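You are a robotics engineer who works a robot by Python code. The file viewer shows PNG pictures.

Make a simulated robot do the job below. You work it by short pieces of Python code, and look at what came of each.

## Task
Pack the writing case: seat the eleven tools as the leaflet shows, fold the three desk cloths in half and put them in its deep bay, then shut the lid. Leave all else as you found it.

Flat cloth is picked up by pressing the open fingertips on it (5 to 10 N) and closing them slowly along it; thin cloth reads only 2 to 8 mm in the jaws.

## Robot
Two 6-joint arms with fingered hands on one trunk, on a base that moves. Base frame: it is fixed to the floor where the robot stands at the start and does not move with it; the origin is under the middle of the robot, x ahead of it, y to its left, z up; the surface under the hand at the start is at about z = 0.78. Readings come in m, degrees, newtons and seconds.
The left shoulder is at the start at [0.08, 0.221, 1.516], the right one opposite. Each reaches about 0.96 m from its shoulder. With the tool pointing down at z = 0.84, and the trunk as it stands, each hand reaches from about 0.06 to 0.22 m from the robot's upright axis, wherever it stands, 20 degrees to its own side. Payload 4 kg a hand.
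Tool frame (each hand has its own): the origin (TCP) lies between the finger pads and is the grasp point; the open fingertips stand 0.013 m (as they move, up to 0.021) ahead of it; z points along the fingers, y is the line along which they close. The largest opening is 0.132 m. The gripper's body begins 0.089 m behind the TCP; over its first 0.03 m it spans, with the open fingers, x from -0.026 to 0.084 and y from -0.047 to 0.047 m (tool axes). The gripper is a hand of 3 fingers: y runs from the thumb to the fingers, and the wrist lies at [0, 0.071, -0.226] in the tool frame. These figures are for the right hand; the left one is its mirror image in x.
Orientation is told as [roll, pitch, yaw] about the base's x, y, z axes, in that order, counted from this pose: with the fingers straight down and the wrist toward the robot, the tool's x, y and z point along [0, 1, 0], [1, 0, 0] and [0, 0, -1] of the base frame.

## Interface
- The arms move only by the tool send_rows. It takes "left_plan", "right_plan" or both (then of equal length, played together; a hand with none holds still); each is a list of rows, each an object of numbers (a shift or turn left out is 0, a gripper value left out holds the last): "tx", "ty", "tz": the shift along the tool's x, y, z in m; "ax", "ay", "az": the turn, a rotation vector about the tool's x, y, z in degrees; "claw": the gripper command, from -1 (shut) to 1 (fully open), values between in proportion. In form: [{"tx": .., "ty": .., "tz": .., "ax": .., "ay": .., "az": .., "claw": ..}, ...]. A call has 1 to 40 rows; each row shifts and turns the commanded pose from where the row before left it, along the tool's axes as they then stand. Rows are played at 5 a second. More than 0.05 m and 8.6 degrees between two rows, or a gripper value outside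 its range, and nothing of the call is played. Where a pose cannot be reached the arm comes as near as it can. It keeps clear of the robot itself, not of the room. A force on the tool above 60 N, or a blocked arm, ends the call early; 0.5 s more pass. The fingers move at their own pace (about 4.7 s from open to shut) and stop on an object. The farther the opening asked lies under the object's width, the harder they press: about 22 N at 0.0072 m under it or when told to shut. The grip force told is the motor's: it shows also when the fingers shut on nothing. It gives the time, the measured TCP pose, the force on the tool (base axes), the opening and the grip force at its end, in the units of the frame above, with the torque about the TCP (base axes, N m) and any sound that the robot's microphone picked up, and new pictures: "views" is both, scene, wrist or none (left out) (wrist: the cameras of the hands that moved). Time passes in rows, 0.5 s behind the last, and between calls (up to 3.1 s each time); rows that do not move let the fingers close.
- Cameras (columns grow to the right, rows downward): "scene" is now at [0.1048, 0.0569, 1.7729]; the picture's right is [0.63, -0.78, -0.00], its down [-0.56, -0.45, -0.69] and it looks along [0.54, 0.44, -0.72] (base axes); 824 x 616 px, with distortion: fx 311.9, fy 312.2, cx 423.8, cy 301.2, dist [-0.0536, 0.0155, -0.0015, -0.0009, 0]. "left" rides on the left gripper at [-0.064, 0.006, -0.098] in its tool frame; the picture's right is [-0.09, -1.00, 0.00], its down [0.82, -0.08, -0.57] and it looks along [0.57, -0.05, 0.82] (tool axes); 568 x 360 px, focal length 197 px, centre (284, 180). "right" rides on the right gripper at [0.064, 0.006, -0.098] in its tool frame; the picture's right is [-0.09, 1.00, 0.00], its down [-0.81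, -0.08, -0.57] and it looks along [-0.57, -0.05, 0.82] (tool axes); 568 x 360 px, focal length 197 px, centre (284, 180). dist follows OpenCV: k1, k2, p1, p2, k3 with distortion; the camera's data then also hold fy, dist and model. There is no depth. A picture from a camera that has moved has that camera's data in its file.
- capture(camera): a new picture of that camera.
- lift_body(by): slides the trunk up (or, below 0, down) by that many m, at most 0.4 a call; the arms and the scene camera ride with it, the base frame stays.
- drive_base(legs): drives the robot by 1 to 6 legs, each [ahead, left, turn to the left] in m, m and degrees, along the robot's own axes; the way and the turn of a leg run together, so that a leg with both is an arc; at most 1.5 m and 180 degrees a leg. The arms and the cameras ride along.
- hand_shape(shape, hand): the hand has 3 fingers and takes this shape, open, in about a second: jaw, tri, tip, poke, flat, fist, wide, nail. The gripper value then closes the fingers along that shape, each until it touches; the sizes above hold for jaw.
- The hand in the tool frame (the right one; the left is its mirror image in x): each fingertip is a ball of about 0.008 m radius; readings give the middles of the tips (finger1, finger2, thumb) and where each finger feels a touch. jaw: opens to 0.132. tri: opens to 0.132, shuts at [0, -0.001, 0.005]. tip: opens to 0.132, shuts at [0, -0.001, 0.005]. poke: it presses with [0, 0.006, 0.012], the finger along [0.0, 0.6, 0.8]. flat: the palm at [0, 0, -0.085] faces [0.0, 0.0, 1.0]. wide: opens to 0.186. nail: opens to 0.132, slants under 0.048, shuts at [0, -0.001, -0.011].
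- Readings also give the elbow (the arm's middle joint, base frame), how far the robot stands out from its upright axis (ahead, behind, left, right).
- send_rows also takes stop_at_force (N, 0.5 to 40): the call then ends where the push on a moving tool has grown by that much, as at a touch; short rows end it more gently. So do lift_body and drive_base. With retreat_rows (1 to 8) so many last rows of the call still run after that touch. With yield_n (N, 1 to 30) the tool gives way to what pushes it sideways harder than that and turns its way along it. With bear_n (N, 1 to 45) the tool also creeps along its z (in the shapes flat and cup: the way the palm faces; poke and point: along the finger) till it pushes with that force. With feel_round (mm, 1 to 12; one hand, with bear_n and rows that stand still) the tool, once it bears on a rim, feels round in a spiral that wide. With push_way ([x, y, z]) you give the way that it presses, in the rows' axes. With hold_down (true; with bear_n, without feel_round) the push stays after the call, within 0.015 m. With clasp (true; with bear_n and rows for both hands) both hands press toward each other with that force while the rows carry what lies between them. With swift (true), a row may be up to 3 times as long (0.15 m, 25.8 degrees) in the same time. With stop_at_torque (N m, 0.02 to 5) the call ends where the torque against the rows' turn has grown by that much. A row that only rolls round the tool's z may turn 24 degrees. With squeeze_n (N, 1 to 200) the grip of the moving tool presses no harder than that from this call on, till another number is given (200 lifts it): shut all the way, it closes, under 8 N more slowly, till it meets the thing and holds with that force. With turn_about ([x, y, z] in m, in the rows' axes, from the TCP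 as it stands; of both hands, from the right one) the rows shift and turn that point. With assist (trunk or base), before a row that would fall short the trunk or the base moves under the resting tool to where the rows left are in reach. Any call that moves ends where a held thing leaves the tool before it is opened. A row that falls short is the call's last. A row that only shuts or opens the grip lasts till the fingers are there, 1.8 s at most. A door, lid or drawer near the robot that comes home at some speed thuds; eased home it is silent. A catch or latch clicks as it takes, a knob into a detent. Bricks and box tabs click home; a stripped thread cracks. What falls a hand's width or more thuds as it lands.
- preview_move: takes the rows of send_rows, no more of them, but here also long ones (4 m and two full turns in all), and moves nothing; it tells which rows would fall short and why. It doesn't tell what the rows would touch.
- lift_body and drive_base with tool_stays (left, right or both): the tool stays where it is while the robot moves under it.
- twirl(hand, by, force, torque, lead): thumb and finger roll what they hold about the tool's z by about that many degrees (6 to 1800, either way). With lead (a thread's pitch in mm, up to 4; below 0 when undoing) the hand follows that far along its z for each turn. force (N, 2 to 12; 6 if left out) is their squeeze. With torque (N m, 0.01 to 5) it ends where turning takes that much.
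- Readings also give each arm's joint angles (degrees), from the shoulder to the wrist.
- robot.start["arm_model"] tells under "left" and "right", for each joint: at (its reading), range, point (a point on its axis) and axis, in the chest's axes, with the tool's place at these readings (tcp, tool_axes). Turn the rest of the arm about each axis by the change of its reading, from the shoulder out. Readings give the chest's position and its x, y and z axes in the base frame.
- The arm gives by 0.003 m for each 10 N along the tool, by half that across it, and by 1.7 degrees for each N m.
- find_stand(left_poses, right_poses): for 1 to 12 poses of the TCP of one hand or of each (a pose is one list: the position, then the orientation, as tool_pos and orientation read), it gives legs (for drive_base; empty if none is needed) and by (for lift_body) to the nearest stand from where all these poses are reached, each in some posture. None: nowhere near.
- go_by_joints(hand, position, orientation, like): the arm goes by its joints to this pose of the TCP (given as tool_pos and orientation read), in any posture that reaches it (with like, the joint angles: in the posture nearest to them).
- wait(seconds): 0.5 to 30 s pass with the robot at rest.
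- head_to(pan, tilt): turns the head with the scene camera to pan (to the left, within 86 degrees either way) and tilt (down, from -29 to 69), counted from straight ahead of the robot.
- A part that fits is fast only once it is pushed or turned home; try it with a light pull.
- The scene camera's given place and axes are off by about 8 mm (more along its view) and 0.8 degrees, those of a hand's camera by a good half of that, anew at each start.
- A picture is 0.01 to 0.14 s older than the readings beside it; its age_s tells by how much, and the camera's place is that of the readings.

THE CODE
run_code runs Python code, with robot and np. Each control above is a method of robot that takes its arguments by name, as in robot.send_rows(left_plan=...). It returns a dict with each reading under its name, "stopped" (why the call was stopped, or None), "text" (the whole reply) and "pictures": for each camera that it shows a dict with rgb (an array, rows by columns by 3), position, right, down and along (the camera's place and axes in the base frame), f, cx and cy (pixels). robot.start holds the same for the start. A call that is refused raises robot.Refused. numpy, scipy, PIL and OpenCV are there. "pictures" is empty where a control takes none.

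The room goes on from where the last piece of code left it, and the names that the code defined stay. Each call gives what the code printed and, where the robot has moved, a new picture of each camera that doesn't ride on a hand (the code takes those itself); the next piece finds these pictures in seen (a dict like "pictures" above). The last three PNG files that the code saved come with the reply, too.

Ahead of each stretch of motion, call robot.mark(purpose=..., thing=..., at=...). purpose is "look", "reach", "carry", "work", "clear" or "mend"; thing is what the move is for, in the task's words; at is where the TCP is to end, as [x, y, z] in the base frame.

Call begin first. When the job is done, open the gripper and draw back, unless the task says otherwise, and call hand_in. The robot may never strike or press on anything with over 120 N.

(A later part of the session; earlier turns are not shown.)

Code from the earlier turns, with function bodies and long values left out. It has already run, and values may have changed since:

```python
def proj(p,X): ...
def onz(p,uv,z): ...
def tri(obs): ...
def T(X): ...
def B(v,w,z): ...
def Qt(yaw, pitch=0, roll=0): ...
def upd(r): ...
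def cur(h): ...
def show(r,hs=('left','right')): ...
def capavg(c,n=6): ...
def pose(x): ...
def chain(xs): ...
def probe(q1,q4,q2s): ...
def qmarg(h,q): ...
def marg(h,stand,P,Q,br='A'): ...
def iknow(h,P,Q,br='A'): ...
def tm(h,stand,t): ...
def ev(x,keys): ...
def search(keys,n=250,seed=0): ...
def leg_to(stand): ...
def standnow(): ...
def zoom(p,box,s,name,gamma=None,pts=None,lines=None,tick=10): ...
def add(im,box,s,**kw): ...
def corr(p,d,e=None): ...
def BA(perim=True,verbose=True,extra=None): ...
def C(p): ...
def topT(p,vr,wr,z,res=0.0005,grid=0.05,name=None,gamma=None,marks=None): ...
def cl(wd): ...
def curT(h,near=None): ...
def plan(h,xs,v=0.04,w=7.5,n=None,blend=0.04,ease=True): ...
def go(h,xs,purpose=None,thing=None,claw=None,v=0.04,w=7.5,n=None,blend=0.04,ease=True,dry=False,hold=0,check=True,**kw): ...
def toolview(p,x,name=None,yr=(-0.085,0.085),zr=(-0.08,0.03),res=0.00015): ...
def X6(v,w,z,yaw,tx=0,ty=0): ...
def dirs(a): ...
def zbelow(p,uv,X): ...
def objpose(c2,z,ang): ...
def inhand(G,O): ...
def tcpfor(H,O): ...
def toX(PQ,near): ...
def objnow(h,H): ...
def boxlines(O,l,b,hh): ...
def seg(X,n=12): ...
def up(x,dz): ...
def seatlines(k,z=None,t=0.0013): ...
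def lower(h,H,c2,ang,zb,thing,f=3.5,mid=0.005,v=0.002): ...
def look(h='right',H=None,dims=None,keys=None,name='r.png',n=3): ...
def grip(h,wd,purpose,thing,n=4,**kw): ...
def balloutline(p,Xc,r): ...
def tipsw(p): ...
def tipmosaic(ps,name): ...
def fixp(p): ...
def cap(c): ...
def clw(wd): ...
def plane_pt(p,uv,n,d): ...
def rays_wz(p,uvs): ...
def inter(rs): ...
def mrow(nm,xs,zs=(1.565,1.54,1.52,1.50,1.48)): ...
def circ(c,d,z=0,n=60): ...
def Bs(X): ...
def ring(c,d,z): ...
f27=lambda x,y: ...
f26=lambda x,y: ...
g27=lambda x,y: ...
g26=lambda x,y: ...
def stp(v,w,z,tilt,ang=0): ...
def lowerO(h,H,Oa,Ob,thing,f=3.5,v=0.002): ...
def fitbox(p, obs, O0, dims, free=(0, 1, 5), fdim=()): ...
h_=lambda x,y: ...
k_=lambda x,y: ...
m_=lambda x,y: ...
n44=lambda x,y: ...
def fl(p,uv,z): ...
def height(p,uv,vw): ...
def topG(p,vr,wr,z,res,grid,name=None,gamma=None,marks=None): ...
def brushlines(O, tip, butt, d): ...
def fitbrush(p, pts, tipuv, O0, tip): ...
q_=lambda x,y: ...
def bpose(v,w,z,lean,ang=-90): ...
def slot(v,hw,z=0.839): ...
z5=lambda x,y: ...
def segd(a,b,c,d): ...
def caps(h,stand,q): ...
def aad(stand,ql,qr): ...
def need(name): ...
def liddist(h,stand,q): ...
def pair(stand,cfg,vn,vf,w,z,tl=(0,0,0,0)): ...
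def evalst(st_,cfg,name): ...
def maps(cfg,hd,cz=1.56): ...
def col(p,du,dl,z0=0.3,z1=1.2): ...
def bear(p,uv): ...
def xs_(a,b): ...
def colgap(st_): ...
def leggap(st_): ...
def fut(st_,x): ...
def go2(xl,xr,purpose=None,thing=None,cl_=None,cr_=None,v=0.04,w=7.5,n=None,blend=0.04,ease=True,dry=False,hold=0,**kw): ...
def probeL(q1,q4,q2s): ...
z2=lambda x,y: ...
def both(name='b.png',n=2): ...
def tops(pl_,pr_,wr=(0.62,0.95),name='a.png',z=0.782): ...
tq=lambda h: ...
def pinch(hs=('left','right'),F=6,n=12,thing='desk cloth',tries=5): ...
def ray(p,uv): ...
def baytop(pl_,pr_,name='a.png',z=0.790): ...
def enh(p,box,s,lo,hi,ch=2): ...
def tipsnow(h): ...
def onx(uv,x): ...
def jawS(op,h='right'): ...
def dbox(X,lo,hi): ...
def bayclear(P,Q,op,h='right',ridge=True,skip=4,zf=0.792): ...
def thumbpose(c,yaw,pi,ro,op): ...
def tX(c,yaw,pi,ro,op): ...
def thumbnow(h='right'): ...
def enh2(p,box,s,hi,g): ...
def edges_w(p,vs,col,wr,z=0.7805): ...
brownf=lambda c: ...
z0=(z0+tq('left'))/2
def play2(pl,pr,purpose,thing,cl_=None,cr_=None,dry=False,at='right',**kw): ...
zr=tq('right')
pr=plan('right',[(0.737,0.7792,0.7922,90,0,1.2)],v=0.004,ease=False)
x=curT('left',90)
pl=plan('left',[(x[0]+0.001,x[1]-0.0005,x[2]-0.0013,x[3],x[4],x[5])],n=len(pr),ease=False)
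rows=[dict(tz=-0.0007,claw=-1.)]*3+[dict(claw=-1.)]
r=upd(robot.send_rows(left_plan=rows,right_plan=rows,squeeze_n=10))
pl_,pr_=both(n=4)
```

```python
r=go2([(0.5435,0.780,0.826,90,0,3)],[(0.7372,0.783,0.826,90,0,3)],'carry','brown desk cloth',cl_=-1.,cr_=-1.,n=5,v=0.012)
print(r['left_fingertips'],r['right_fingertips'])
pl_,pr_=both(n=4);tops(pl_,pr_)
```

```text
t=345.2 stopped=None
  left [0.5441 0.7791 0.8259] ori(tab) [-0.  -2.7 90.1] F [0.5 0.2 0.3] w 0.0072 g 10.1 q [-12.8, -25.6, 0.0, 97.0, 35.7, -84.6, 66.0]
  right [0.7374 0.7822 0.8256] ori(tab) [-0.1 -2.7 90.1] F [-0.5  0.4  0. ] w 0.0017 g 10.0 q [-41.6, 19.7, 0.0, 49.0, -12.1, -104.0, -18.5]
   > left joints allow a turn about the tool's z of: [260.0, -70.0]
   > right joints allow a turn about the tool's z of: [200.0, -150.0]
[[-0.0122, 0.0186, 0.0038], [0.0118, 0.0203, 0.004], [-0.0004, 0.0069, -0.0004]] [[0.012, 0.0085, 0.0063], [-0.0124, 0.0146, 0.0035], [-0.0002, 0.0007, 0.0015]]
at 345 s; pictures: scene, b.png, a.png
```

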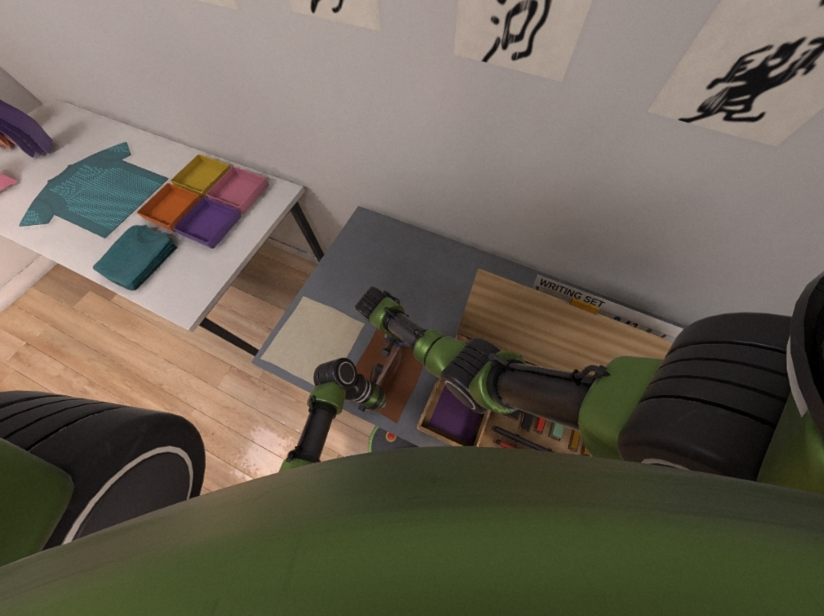

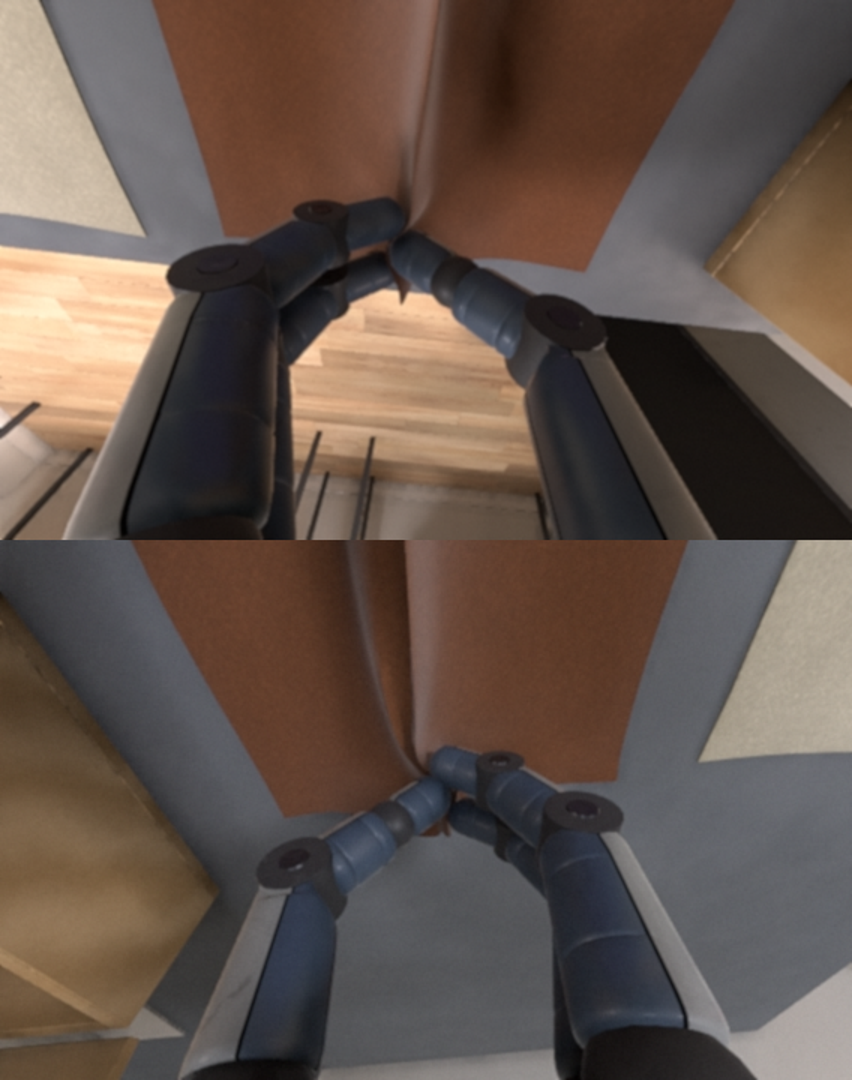

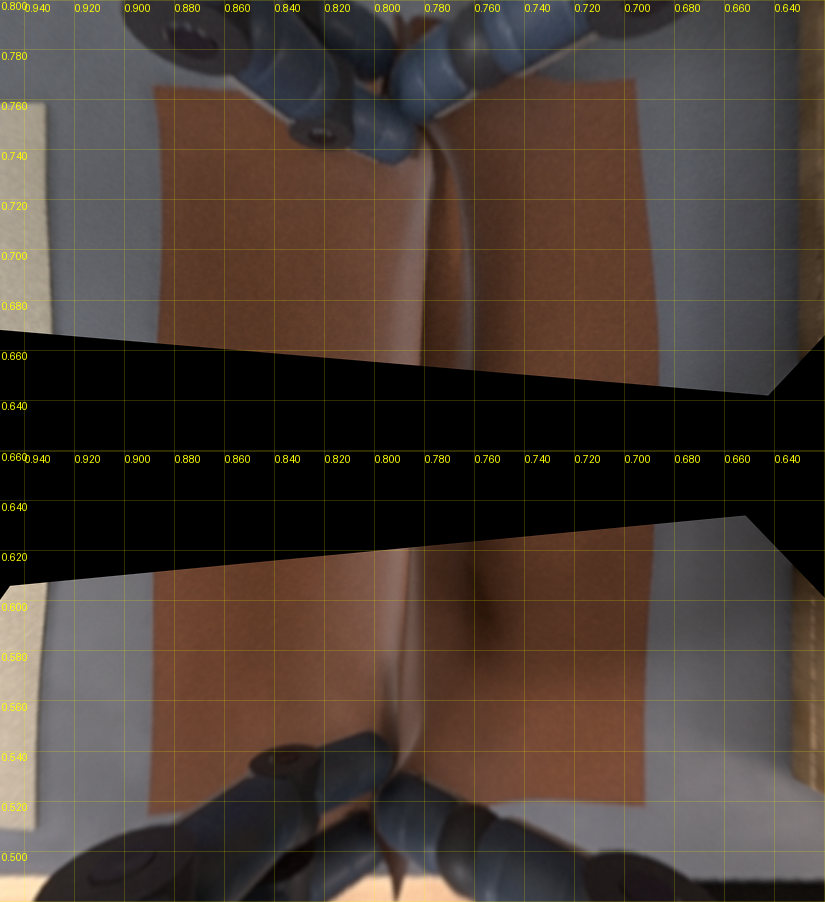

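```python
def pX(v,w,z,ro,y0,pi=0,yaw=90):
    Q=Qt(yaw,pi,ro);return toX((B(v,w,z)-Q@np.array([0,y0,0.003]),Q),yaw)
yL,yR=0.013,0.006
way=[(0.002,0.789,0.875,13),(0.014,0.765,0.955,28),(0.030,0.69,0.992,34),(0.034,0.60,0.992,33),(0.034,0.52,0.962,26),(0.034,0.480,0.935,20)]
lay=[(0.034,0.485,0.918,18),(0.034,0.545,0.862,18),(0.034,0.580,0.828,22),(0.034,0.597,0.814,25)]
f=lambda W_,v0,y0:[pX(v0+a,b,c,d,y0) for a,b,c,d in W_]
_=go2(f(way+lay,0.5441,yL),f(way+lay,0.7374,yR),v=0.024,blend=0.03,dry=True)
for a in lay[-2:]:
    for h,v0,y0 in (('left',0.5441,yL),('right',0.7374,yR)):
        P,Q=pose(f([a],v0,y0)[0]);print(h,{k:float(round(v,4)) for k,v in bayclear(P+Q@np.array([0,y0*0.7,0]),Q,0.0,h,ridge=False,skip=0).items()})
```

```text
0 L [0.544 0.778 0.836] [90.  0.  5.] m32 | R [0.738 0.782 0.836] [90. -0.  5.] m9 aa 0.021 lid 0.123
2 L [0.547 0.774 0.879] [90.  0. 14.] m34 | R [0.74  0.781 0.879] [90. -0. 13.] m6 aa 0.021 lid 0.117
4 L [0.554 0.761 0.923] [90. -0. 22.] m30 | R [0.747 0.768 0.924] [90.  0. 22.] m6 aa 0.021 lid 0.095
6 L [0.562 0.735 0.96 ] [90.  0. 29.] m25 | R [0.754 0.744 0.962] [90. -0. 29.] m7 aa 0.021 lid 0.077
8 L [0.571 0.694 0.98 ] [90.  0. 33.] m20 | R [0.763 0.702 0.982] [90. -0. 33.] m8 aa 0.021 lid 0.066
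10 L [0.575 0.648 0.987] [90.  0. 34.] m17 | R [0.769 0.656 0.991] [90. -0. 34.] m9 aa 0.021 lid 0.063
12 L [0.578 0.601 0.987] [90.  0. 33.] m17 | R [0.771 0.609 0.991] [90.  0. 33.] m11 aa -0.002 lid 0.061
14 L [0.578 0.556 0.976] [90.  0. 30.] m21 | R [0.771 0.563 0.98 ] [90.  0. 30.] m-4 aa -0.024 lid 0.059
16 L [0.578 0.511 0.96 ] [90.  0. 26.] m21 | R [0.771 0.519 0.964] [90.  0. 26.] m-6 aa -0.047 lid 0.056
18 L [0.578 0.472 0.934] [90.  0. 20.] m20 | R [0.771 0.48  0.938] [90.  0. 21.] m-6 aa -0.058 lid 0.051
20 L [0.578 0.494 0.896] [90.  0. 18.] m23 | R [0.771 0.5   0.899] [90.  0. 18.] m-4 aa -0.028 lid 0.043
22 L [0.578 0.528 0.864] [90.  0. 18.] m26 | R [0.771 0.534 0.867] [90.  0. 18.] m21 aa -0.002 lid 0.036
24 L [0.578 0.562 0.831] [90.  0. 22.] m28 | R [0.771 0.568 0.834] [90. -0. 21.] m27 aa 0.012 lid 0.028
26 L [0.578 0.584 0.811] [90.  0. 25.] m29 | R [0.771 0.59  0.814] [90.  0. 25.] m32 aa 0.019 lid 0.023
27 left hand would fall short: row 16, 17, 18, 19 (row 16: the arm would meet the other arm; short by 0.013 m and 1.0 degrees; another posture of the arm reaches the last pose; with assist the robot looks for a place from which the rows are in reach)
right hand would fall short: row 19 (row 19: the arm would meet the other arm; short by 0.004 m and 1.0 degrees; another posture of the arm reaches the last pose; with assist the robot looks for a place from which the rows are in reach)
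left fingertips at the last pose, as now bent (base frame): [[0.311, 0.784, 0.814], [0.288, 0.776, 0.815], [0.305, 0.768, 0.813]]
right fingertips at the last pose, as now bent (base frame): [[0.47, 0.847, 0.811], [0.49, 0.86, 0.817], [0.485, 0.842, 0.812]]
left {'back': 0.163, 'left': 0.0201, 'front': 0.0178, 'div': 0.0451, 'lid': 0.1771, 'floor': 0.0218}
right {'back': 0.0208, 'left': 0.0186, 'front': 0.1605, 'div': 0.0471, 'lid': 0.0394, 'floor': 0.0226}
left {'back': 0.1576, 'left': 0.0034, 'front': 0.0169, 'div': 0.0554, 'lid': 0.1735, 'floor': 0.0072}
right {'back': 0.0199, 'left': 0.0015, 'front': 0.155, 'div': 0.0575, 'lid': 0.0372, 'floor': 0.0081}
at 345 s; pictures: scene
```

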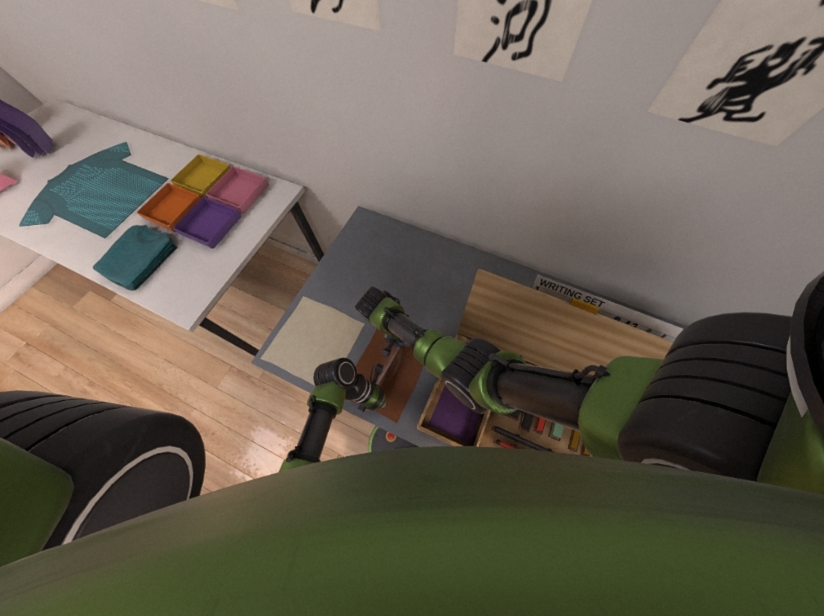

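```python
wayL=[(0.002,0.789,0.875,5),(0.014,0.765,0.955,10),(0.030,0.69,0.992,10),(0.034,0.60,0.992,4),(0.034,0.52,0.962,-6),(0.034,0.480,0.935,-10)]
layL=[(0.034,0.485,0.918,-8),(0.034,0.545,0.862,8),(0.034,0.580,0.828,20),(0.034,0.597,0.814,25)]
wayR=[(0.002,0.789,0.875,13),(0.014,0.765,0.955,28),(0.030,0.69,0.992,33),(0.034,0.60,0.992,30),(0.034,0.52,0.962,19),(0.034,0.480,0.935,13)]
layR=[(0.034,0.485,0.918,12),(0.034,0.545,0.862,16),(0.034,0.580,0.828,22),(0.034,0.597,0.814,25)]
def sync2(xl,xr,v=0.024,blend=0.03,ease=True):
    # both hands on one clock, by the waypoints' mean arc length
    a=np.array([curT('left',90)]+list(xl));b=np.array([curT('right',90)]+list(xr))
    d=np.maximum((np.linalg.norm(np.diff(a[:,:3],axis=0),axis=1)+np.linalg.norm(np.diff(b[:,:3],axis=0),axis=1))/2/v,np.maximum(np.abs(np.diff(a[:,3:],axis=0)).max(1),np.abs(np.diff(b[:,3:],axis=0)).max(1))/6.5)
    s=np.r_[0,np.cumsum(d)];u=np.linspace(0,s[-1],600);X=np.c_[a,b];Y=np.array([np.interp(u,s,X[:,k]) for k in range(12)]).T
    k=max(1,int(blend/v/(u[1]-u[0])/2));Yp=np.r_[2*Y[0]-Y[k:0:-1],Y,2*Y[-1]-Y[-2:-k-2:-1]]
    Y=np.array([np.convolve(Yp[:,j],np.ones(2*k+1)/(2*k+1),'valid') for j in range(12)]).T
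    n=int(np.ceil(s[-1]+(1.5 if ease else 0)));sp=np.ones(n)
    if ease and n>=4: sp[0]=sp[-1]=0.45;sp[1]=sp[-2]=0.8
    t=np.cumsum(sp)/sp.sum()*s[-1];Z=np.array([np.interp(t,u,Y[:,j]) for j in range(12)]).T
    return [pose(z[:6]) for z in Z],[pose(z[6:]) for z in Z]
pl,pr=sync2(f(wayL+layL,0.5441,yL),f(wayR+layR,0.7374,yR))
play2(pl,pr,None,None,dry=True)
```

```text
0 L [0.544 0.778 0.836] [90.  0.  3.] m30 | R [0.738 0.782 0.836] [90. -0.  5.] m9 aa 0.021 lid 0.123
2 L [0.547 0.775 0.878] [90.  0.  5.] m27 | R [0.74  0.781 0.878] [90. -0. 13.] m6 aa 0.022 lid 0.118
4 L [0.553 0.762 0.922] [90. -0.  8.] m25 | R [0.746 0.769 0.921] [90. -0. 22.] m6 aa 0.024 lid 0.096
6 L [0.56  0.742 0.96 ] [90.  0. 10.] m23 | R [0.754 0.748 0.959] [90. -0. 29.] m7 aa 0.027 lid 0.079
8 L [0.569 0.701 0.981] [90. -0. 10.] m21 | R [0.762 0.708 0.979] [90.  0. 31.] m7 aa 0.029 lid 0.067
10 L [0.575 0.658 0.993] [90. -0.  9.] m22 | R [0.768 0.665 0.991] [90.  0. 32.] m8 aa 0.031 lid 0.064
12 L [0.577 0.612 0.994] [90.  0.  6.] m24 | R [0.77  0.618 0.992] [90.  0. 31.] m8 aa 0.032 lid 0.062
14 L [0.578 0.567 0.987] [90.  0.  1.] m27 | R [0.771 0.573 0.984] [90.  0. 27.] m8 aa 0.033 lid 0.060
16 L [0.578 0.523 0.972] [90.  0. -4.] m33 | R [0.771 0.529 0.968] [90.  0. 21.] m9 aa 0.032 lid 0.058
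18 L [0.578 0.483 0.95 ] [90.  0. -9.] m34 | R [0.771 0.488 0.946] [90.  0. 15.] m-5 aa 0.024 lid 0.054
20 L [0.578 0.48  0.915] [90.  0. -6.] m32 | R [0.771 0.486 0.912] [90. -0. 13.] m-4 aa 0.020 lid 0.047
22 L [0.578 0.513 0.882] [90.  0.  3.] m32 | R [0.771 0.52  0.881] [90. -0. 15.] m18 aa 0.023 lid 0.039
24 L [0.578 0.546 0.848] [90.  0. 13.] m30 | R [0.771 0.553 0.849] [90. -0. 18.] m23 aa 0.021 lid 0.032
26 L [0.578 0.576 0.818] [90. -0. 23.] m29 | R [0.771 0.582 0.821] [90.  0. 24.] m30 aa 0.019 lid 0.024
27 L [0.578 0.584 0.811] [90.  0. 25.] m29 | R [0.771 0.59  0.814] [90.  0. 25.] m32 aa 0.019 lid 0.023
28 every row is in reach
at 345 s; pictures: scene
```

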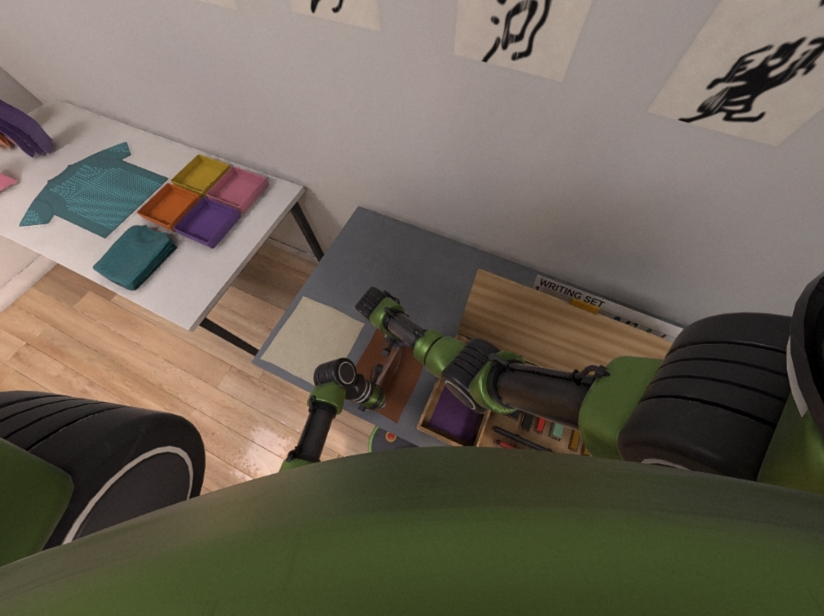

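```python
wayL=[(0.002,0.789,0.875,5),(0.014,0.765,0.955,10),(0.030,0.69,0.992,10),(0.034,0.595,0.992,4),(0.034,0.53,0.952,-6),(0.034,0.486,0.928,-9)]
wayR=[(0.002,0.789,0.875,13),(0.014,0.765,0.955,28),(0.030,0.69,0.992,33),(0.034,0.595,0.992,30),(0.034,0.53,0.952,19),(0.034,0.486,0.928,13)]
pl,pr=sync2(f(wayL,0.5441,yL),f(wayR,0.7374,yR),v=0.022)
r=play2(pl,pr,'carry','brown desk cloth',cl_=-1.,cr_=-1.)
print(r['left_fingertips'],r['right_fingertips'])
pl_,pr_=both(n=4);ps=capavg('scene',6);enh(ps,(410,315,510,455),7,5,150).save('c.png')
```

```text
t=346.4 stopped=stopped in row 5 (right hand): the held thing left the tool; the commanded pose is now the measured one
  left [0.5485 0.769  0.8946] ori(tab) [ 0.3 -6.2 90.1] F [ 0.2 -0.2 -0.3] w 0.007 g 9.9 q [-20.3, -29.2, 0.0, 111.7, 33.3, -88.8, 78.7]
  right [0.7422 0.776  0.8944] ori(tab) [ -0.1 -16.8  90.1] F [-0.2 -0.2 -0.8] w 0.0 g 5.1 q [-38.0, 4.9, 0.0, 82.5, -9.4, -108.6, -24.2]
   > left joints allow a turn about the tool's z of: [50.0, -70.0]
   > right joints allow a turn about the tool's z of: [200.0, -140.0]
   > stopped in row 5 (right hand): the held thing left the tool; the commanded pose is now the measured one
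[[-0.0122, 0.0186, 0.0038], [0.0118, 0.0203, 0.004], [-0.0004, 0.0069, -0.0004]] [[0.0119, 0.0064, 0.0046], [-0.0124, 0.0146, 0.0035], [0.0003, 0.0023, 0.0009]]
at 347 s; pictures: scene, b.png, c.png
```

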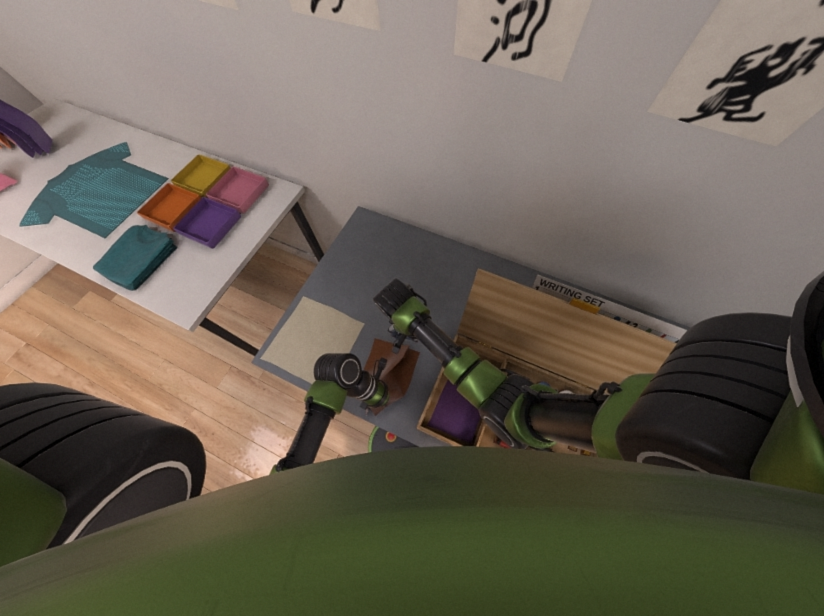

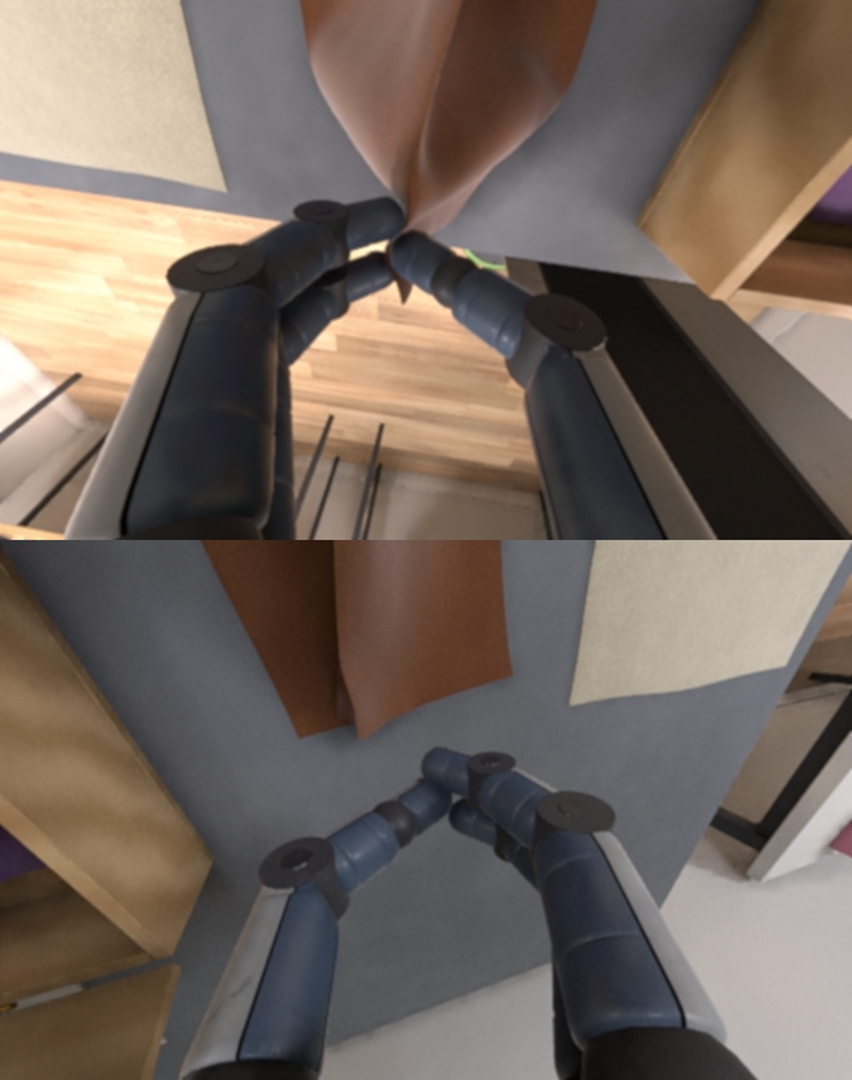

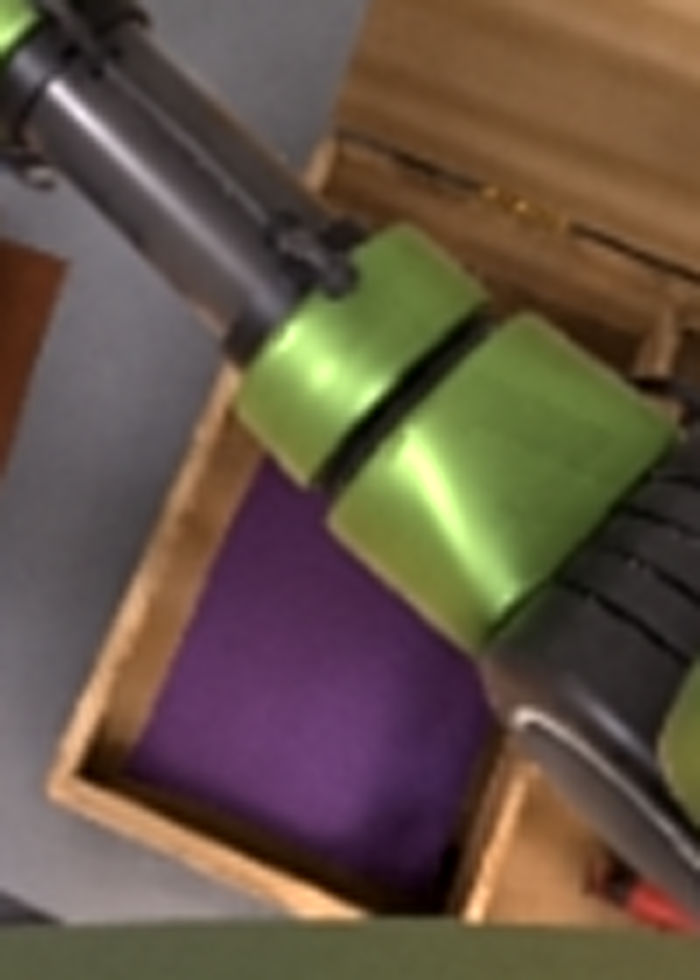

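```python
pr_=capavg('right',10);prA=C(pr_);ps=capavg('scene',10);pS=C(ps)
enh2(pr_,(120,0,360,160),4.5,170,0.7).save('b.png');enh2(ps,(345,320,435,425),9,170,0.7).save('c.png')
topG(prA,(0.64,0.80),(0.66,0.92),0.781,0.00025,0.02,'a.png',gamma=(170,0.7))
```

```text
at 347 s; pictures: b.png, c.png, a.png
```

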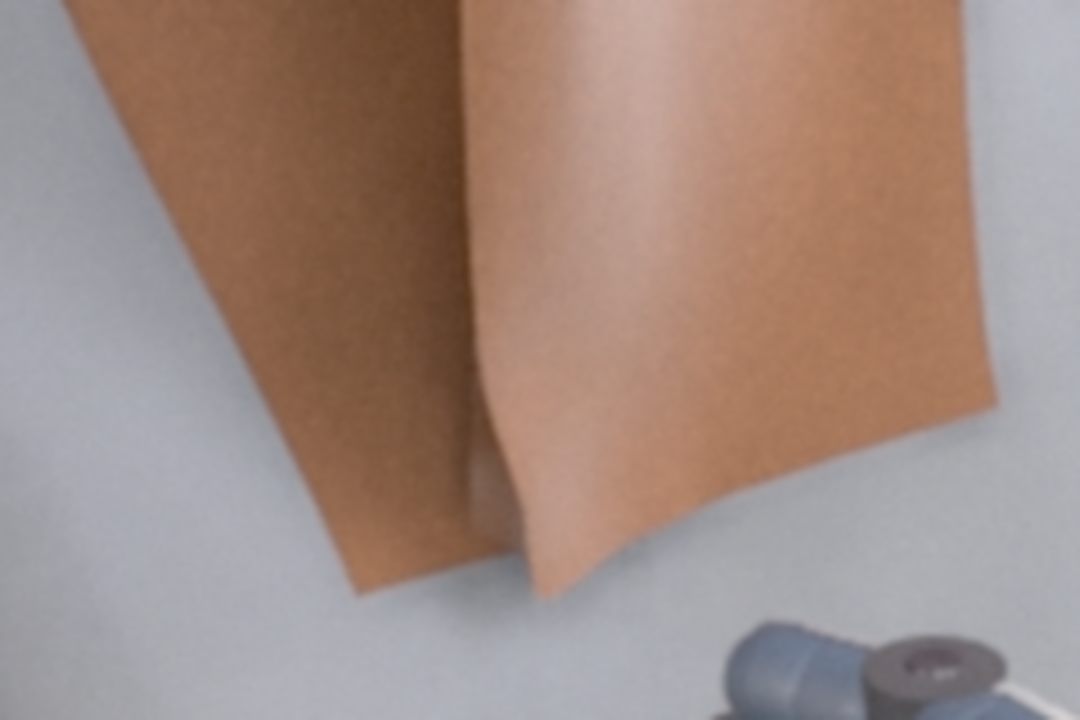

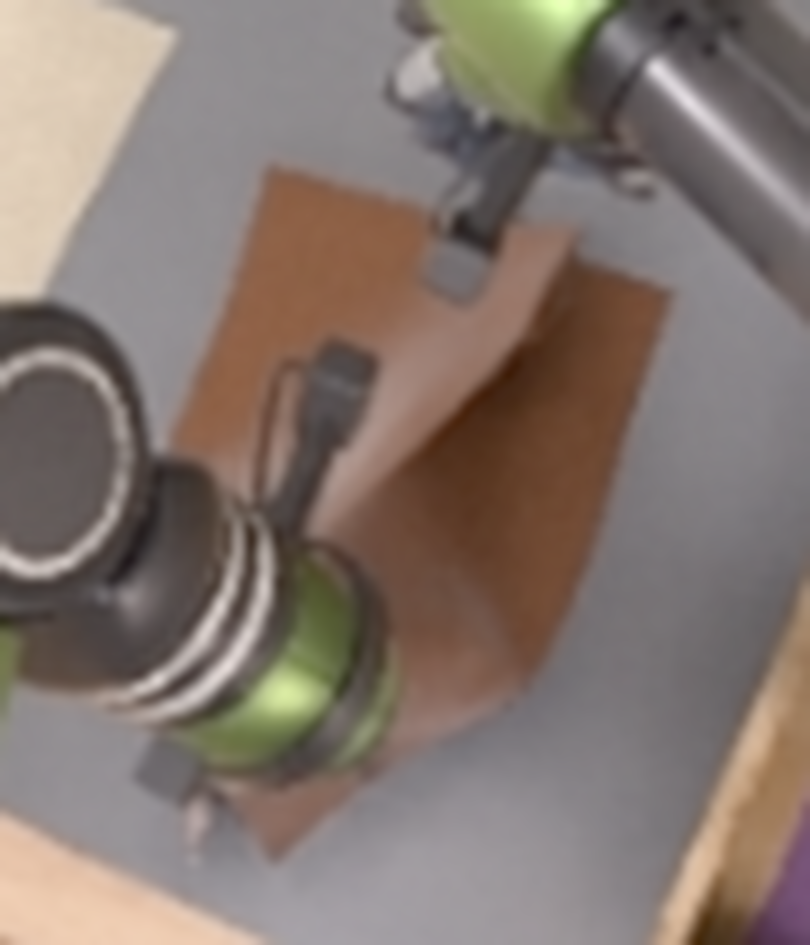

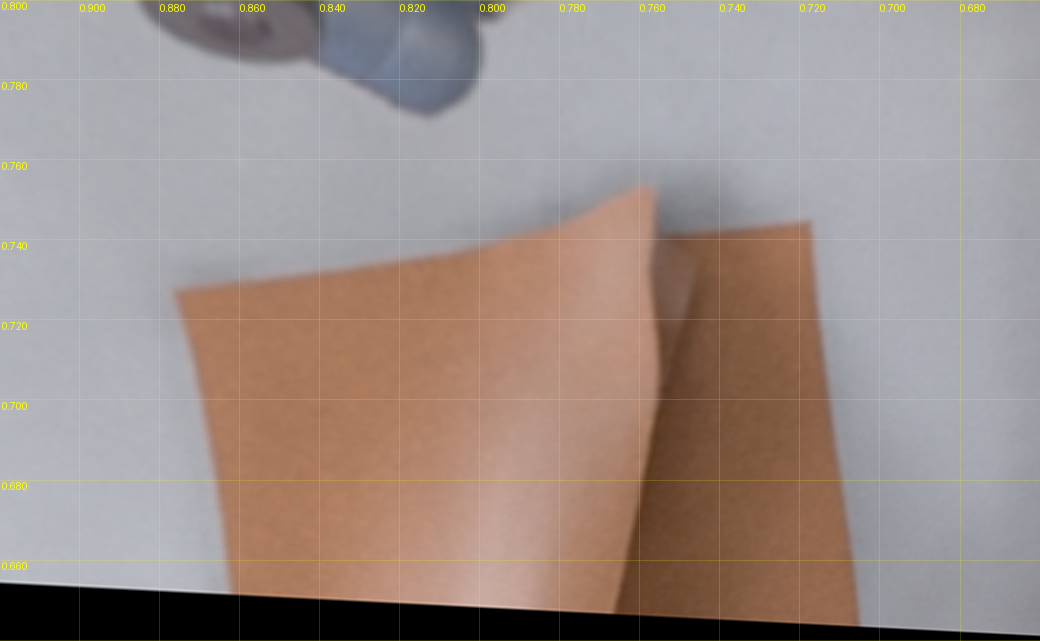

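```python
st_=standnow();ml,ql=marg('left',st_,*cur('left'))
for x in [(0.715,0.758,0.85,90,0,12),(0.712,0.758,0.81,90,0,12),(0.712,0.758,0.81,90,8,12),(0.73,0.77,0.86,90,0,12)]:
    mr,qr=marg('right',st_,*pose(x));print(x,round(mr),round(aad(st_,ql,qr),3))
r=go('right',[(0.722,0.758,0.848,90,2,12)],'mend','brown desk cloth',v=0.012,claw=cl(0.036),n=6,squeeze_n=10)
pr_=capavg('right',10);prB=C(pr_);enh2(pr_,(120,0,400,200),4,170,0.7).save('b.png')
topG(prB,(0.64,0.80),(0.66,0.92),0.781,0.00025,0.02,'a.png',gamma=(170,0.7))
```

```text
(0.715, 0.758, 0.85, 90, 0, 12) 9 0.017
(0.712, 0.758, 0.81, 90, 0, 12) 16 0.017
(0.712, 0.758, 0.81, 90, 8, 12) 15 0.043
(0.73, 0.77, 0.86, 90, 0, 12) 8 0.02
t=348.4 stopped=None
  right [0.7218 0.7581 0.8475] ori(tab) [  2.2 -12.1  89.5] F [-0.  -0.1  0.3] w 0.0371 g 0.1 q [-39.5, 6.2, 0.0, 72.7, -8.3, -105.6, -22.1]
   > right joints allow a turn about the tool's z of: [200.0, -140.0]
at 348 s; pictures: scene, b.png, a.png
```

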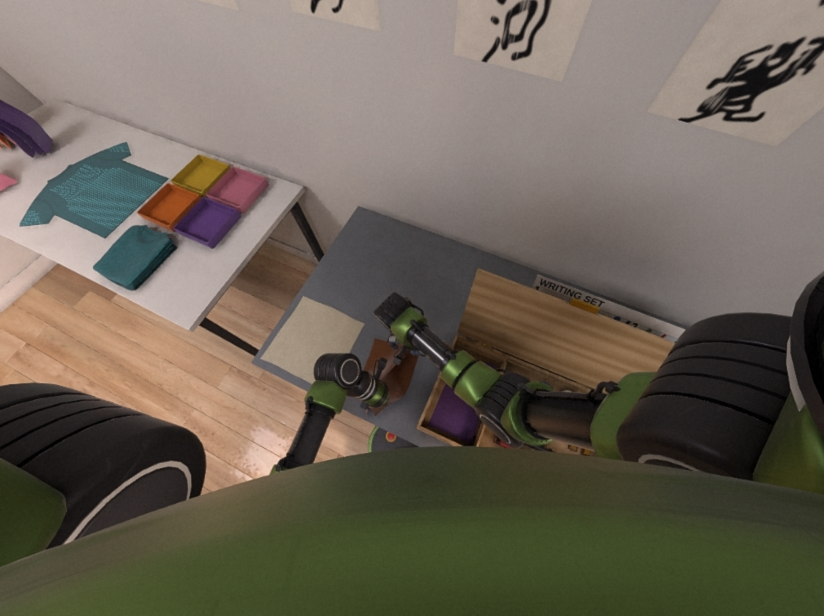

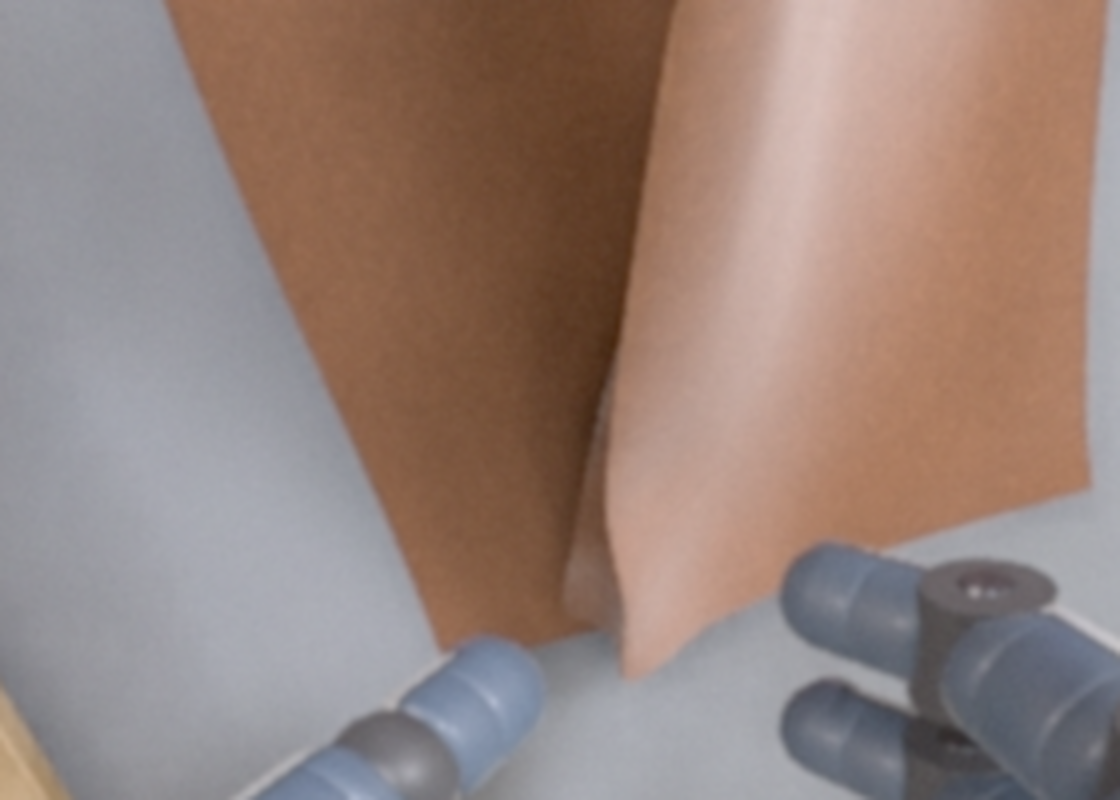

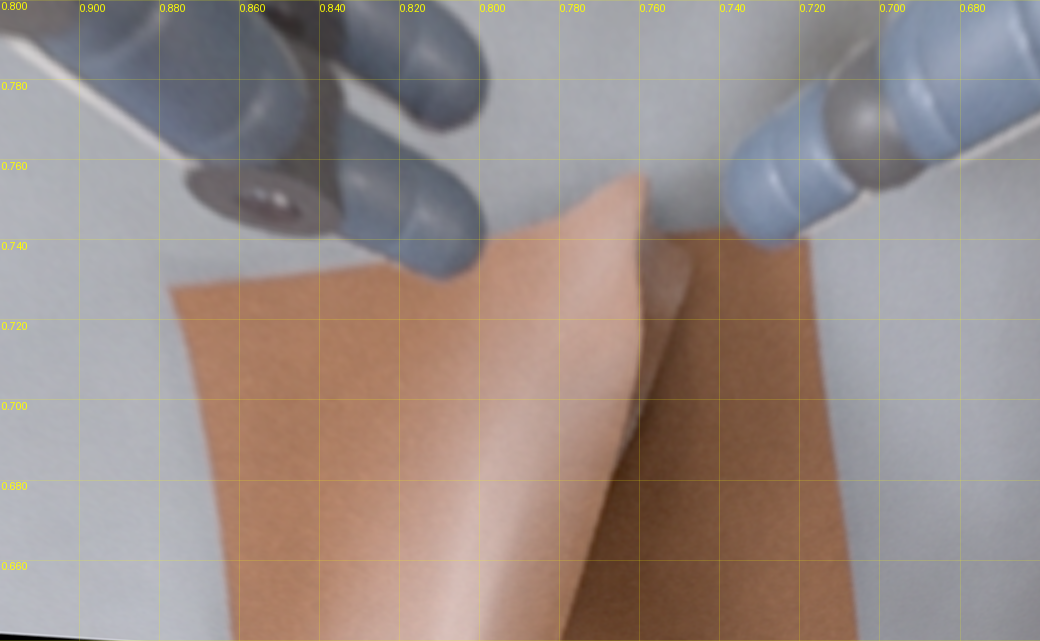

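```python
X,e=tri([(prA,(241.1,133.3)),(prB,(277.5,169.5))]);print('tip',T(X),e)
X,e=tri([(prA,(472/4.5+120,520/4.5)),(prB,(565/4+120,595/4))]);print('2nd fold',T(X),e)
cA=np.array([(462,0),(467,150),(473,300),(483,385),(505,455),(522,510),(535,595)])/4.5+[120,0]
cB=np.array([(675,0),(650,140),(630,280),(613,380),(606,480),(612,550),(622,610),(625,672)])/4+[120,0]
def dens(c): 
    t=np.linspace(0,len(c)-1,400);return np.c_[np.interp(t,range(len(c)),c[:,0]),np.interp(t,range(len(c)),c[:,1])]
dA=dens(cA)
for uv in cB:
    best=None
    for z in np.arange(0.781,0.89,0.0005):
        Xp=np.ravel(onz(prB,uv,z));u=proj(prA,Xp)[0];d=np.linalg.norm(dA-u,axis=1).min()
        if best is None or d<best[0]: best=(d,T(Xp))
    print(uv,round(best[0],2),best[1])
```

```text
tip [0.749  0.758  0.7935] [array([ 0.4, -0.2]), array([-0.5,  0.3])]
2nd fold [0.7325 0.747  0.7796] [array([ 0.8, -0.5]), array([-0.9,  0.5])]
[288.75   0.  ] 30.64 [0.6339 0.7804 0.789 ]
[282.5  35. ] 3.42 [0.6544 0.7639 0.841 ]
[277.5  70. ] 0.16 [0.6677 0.7597 0.8425]
[273.25  95.  ] 0.14 [0.6798 0.7574 0.834 ]
[271.5 120. ] 0.01 [0.6942 0.7551 0.8295]
[273.  137.5] 0.07 [0.7071 0.7551 0.824 ]
[275.5 152.5] 0.03 [0.7217 0.7563 0.816 ]
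[276.25 168.  ] 0.05 [0.7362 0.7556 0.813 ]
at 348 s; pictures: none, as the robot has not moved
```

```python
r=go('right',[(0.717,0.759,0.828,90,4,20)],'mend','brown desk cloth',v=0.008,w=3.5)
pr_=capavg('right',10);prC=C(pr_);enh2(pr_,(120,0,400,220),4,170,0.7).save('b.png')
topG(prC,(0.64,0.80),(0.66,0.92),0.781,0.00025,0.02,'a.png',gamma=(170,0.7));print(T(prA['position']),T(prB['position']),T(prC['position']))
```

```text
t=349.8 stopped=None
  right [0.717  0.7592 0.8287] ori(tab) [  4.2 -19.6  88.6] F [-0.4 -0.5  0.5] w 0.0371 g 0.0 q [-37.5, 2.8, 0.0, 73.5, -4.5, -96.5, -23.7]
   > right joints allow a turn about the tool's z of: [200.0, -130.0]
[0.6779 0.7514 0.9913] [0.6613 0.7417 0.9485] [0.6595 0.73   0.9286]
at 350 s; pictures: scene, b.png, a.png
```

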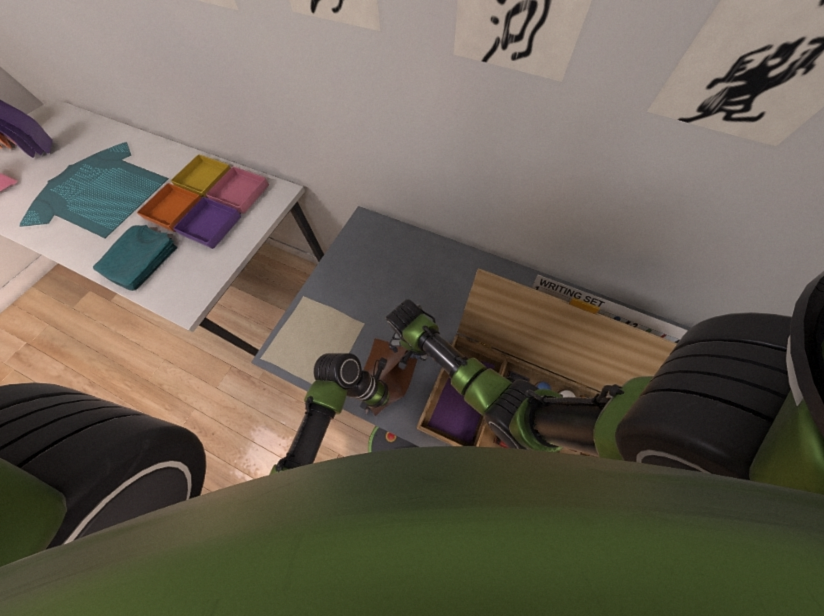

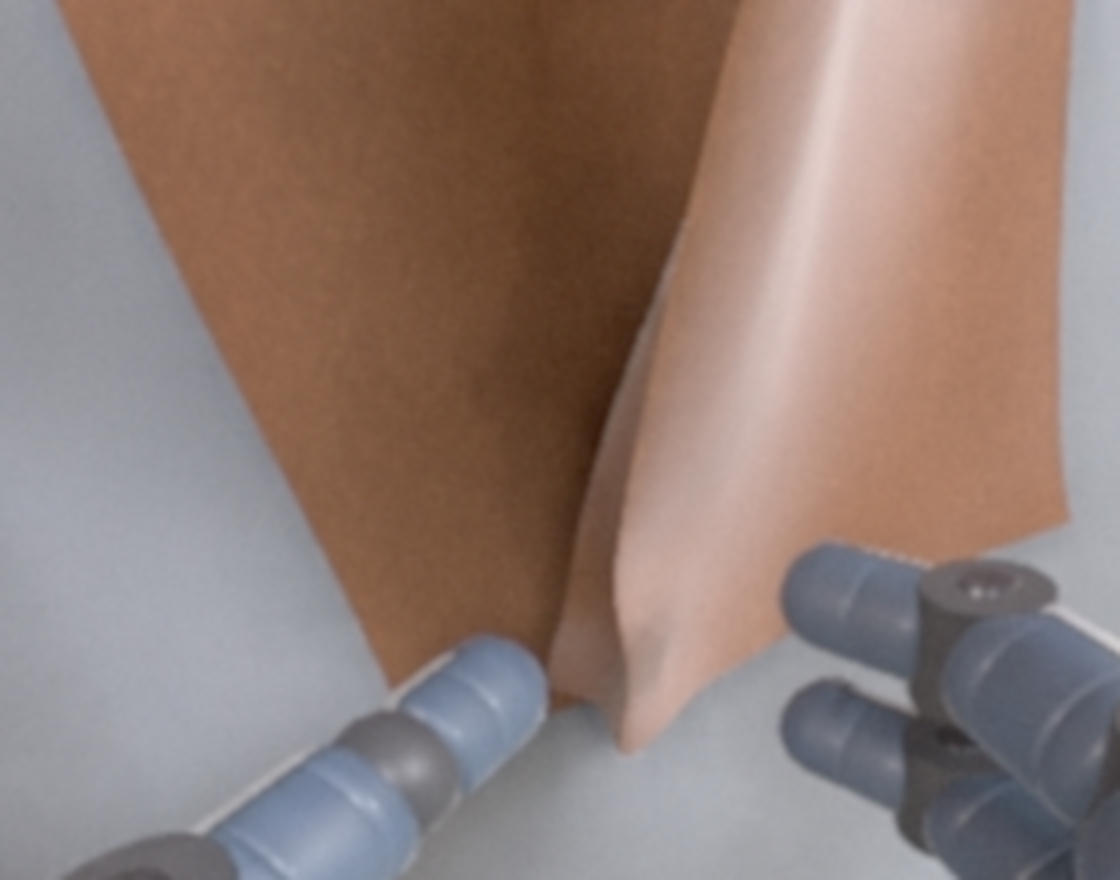

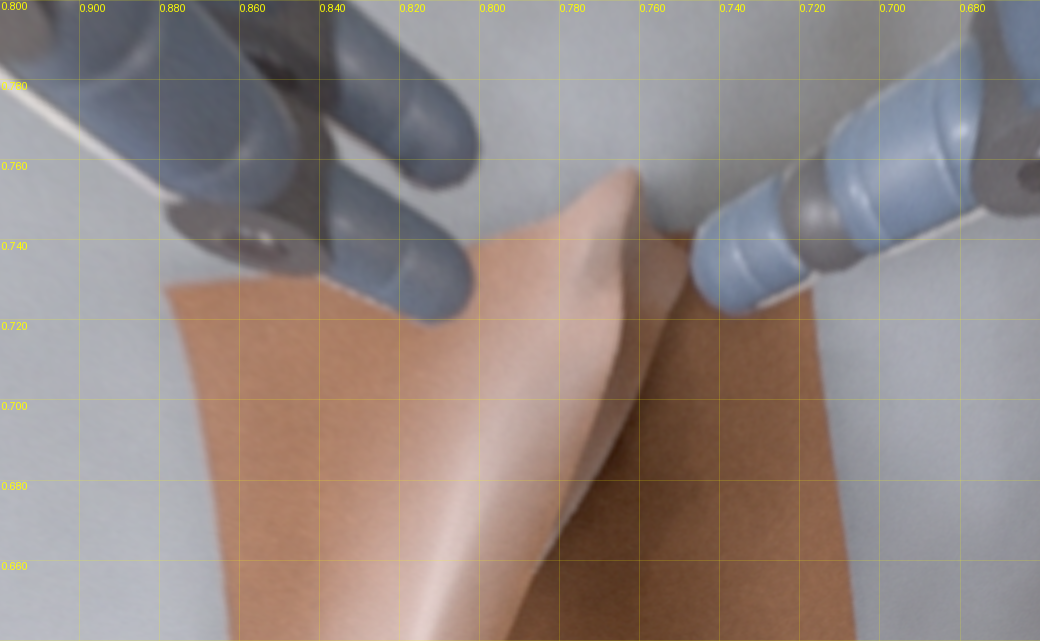

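```python
r=go('right',[(0.714,0.7555,0.809,90,6,20)],'mend','brown desk cloth',v=0.007,w=3.5)
pr_=capavg('right',4);enh2(pr_,(150,40,400,220),4,170,0.7).save('a.png')
r=grip('right',0,'mend','brown desk cloth',2,squeeze_n=10)
pr_=capavg('right',6);enh2(pr_,(150,40,400,220),4,170,0.7).save('b.png');pl_=capavg('left',6);enh2(pl_,(150,40,400,220),4,170,0.7).save('c.png')
```

```text
t=351.1 stopped=None
  right [0.7143 0.7561 0.8087] ori(tab) [  6.3 -20.1  87.8] F [-0.5 -0.3  0.7] w 0.0371 g 0.1 q [-36.4, 3.7, 0.0, 68.7, -3.0, -92.8, -25.1]
   > right joints allow a turn about the tool's z of: [200.0, -130.0]
t=353.6 stopped=None
  right [0.7142 0.7561 0.8089] ori(tab) [  6.3 -20.1  87.8] F [-1.  -0.   0.9] w 0.0 g 10.2 q [-36.5, 3.7, 0.0, 68.8, -3.0, -92.8, -25.0]
   > left_mean force: [0.56, -0.05, -0.26]
   > right_mean force: [-0.43, -0.37, 0.62]
   > right joints allow a turn about the tool's z of: [200.0, -130.0]
[[0.0121, 0.0049, 0.0065], [-0.0121, 0.0054, 0.0045], [0.0002, -0.0075, 0.0049]]
at 354 s; pictures: scene, a.png, b.png, c.png
```

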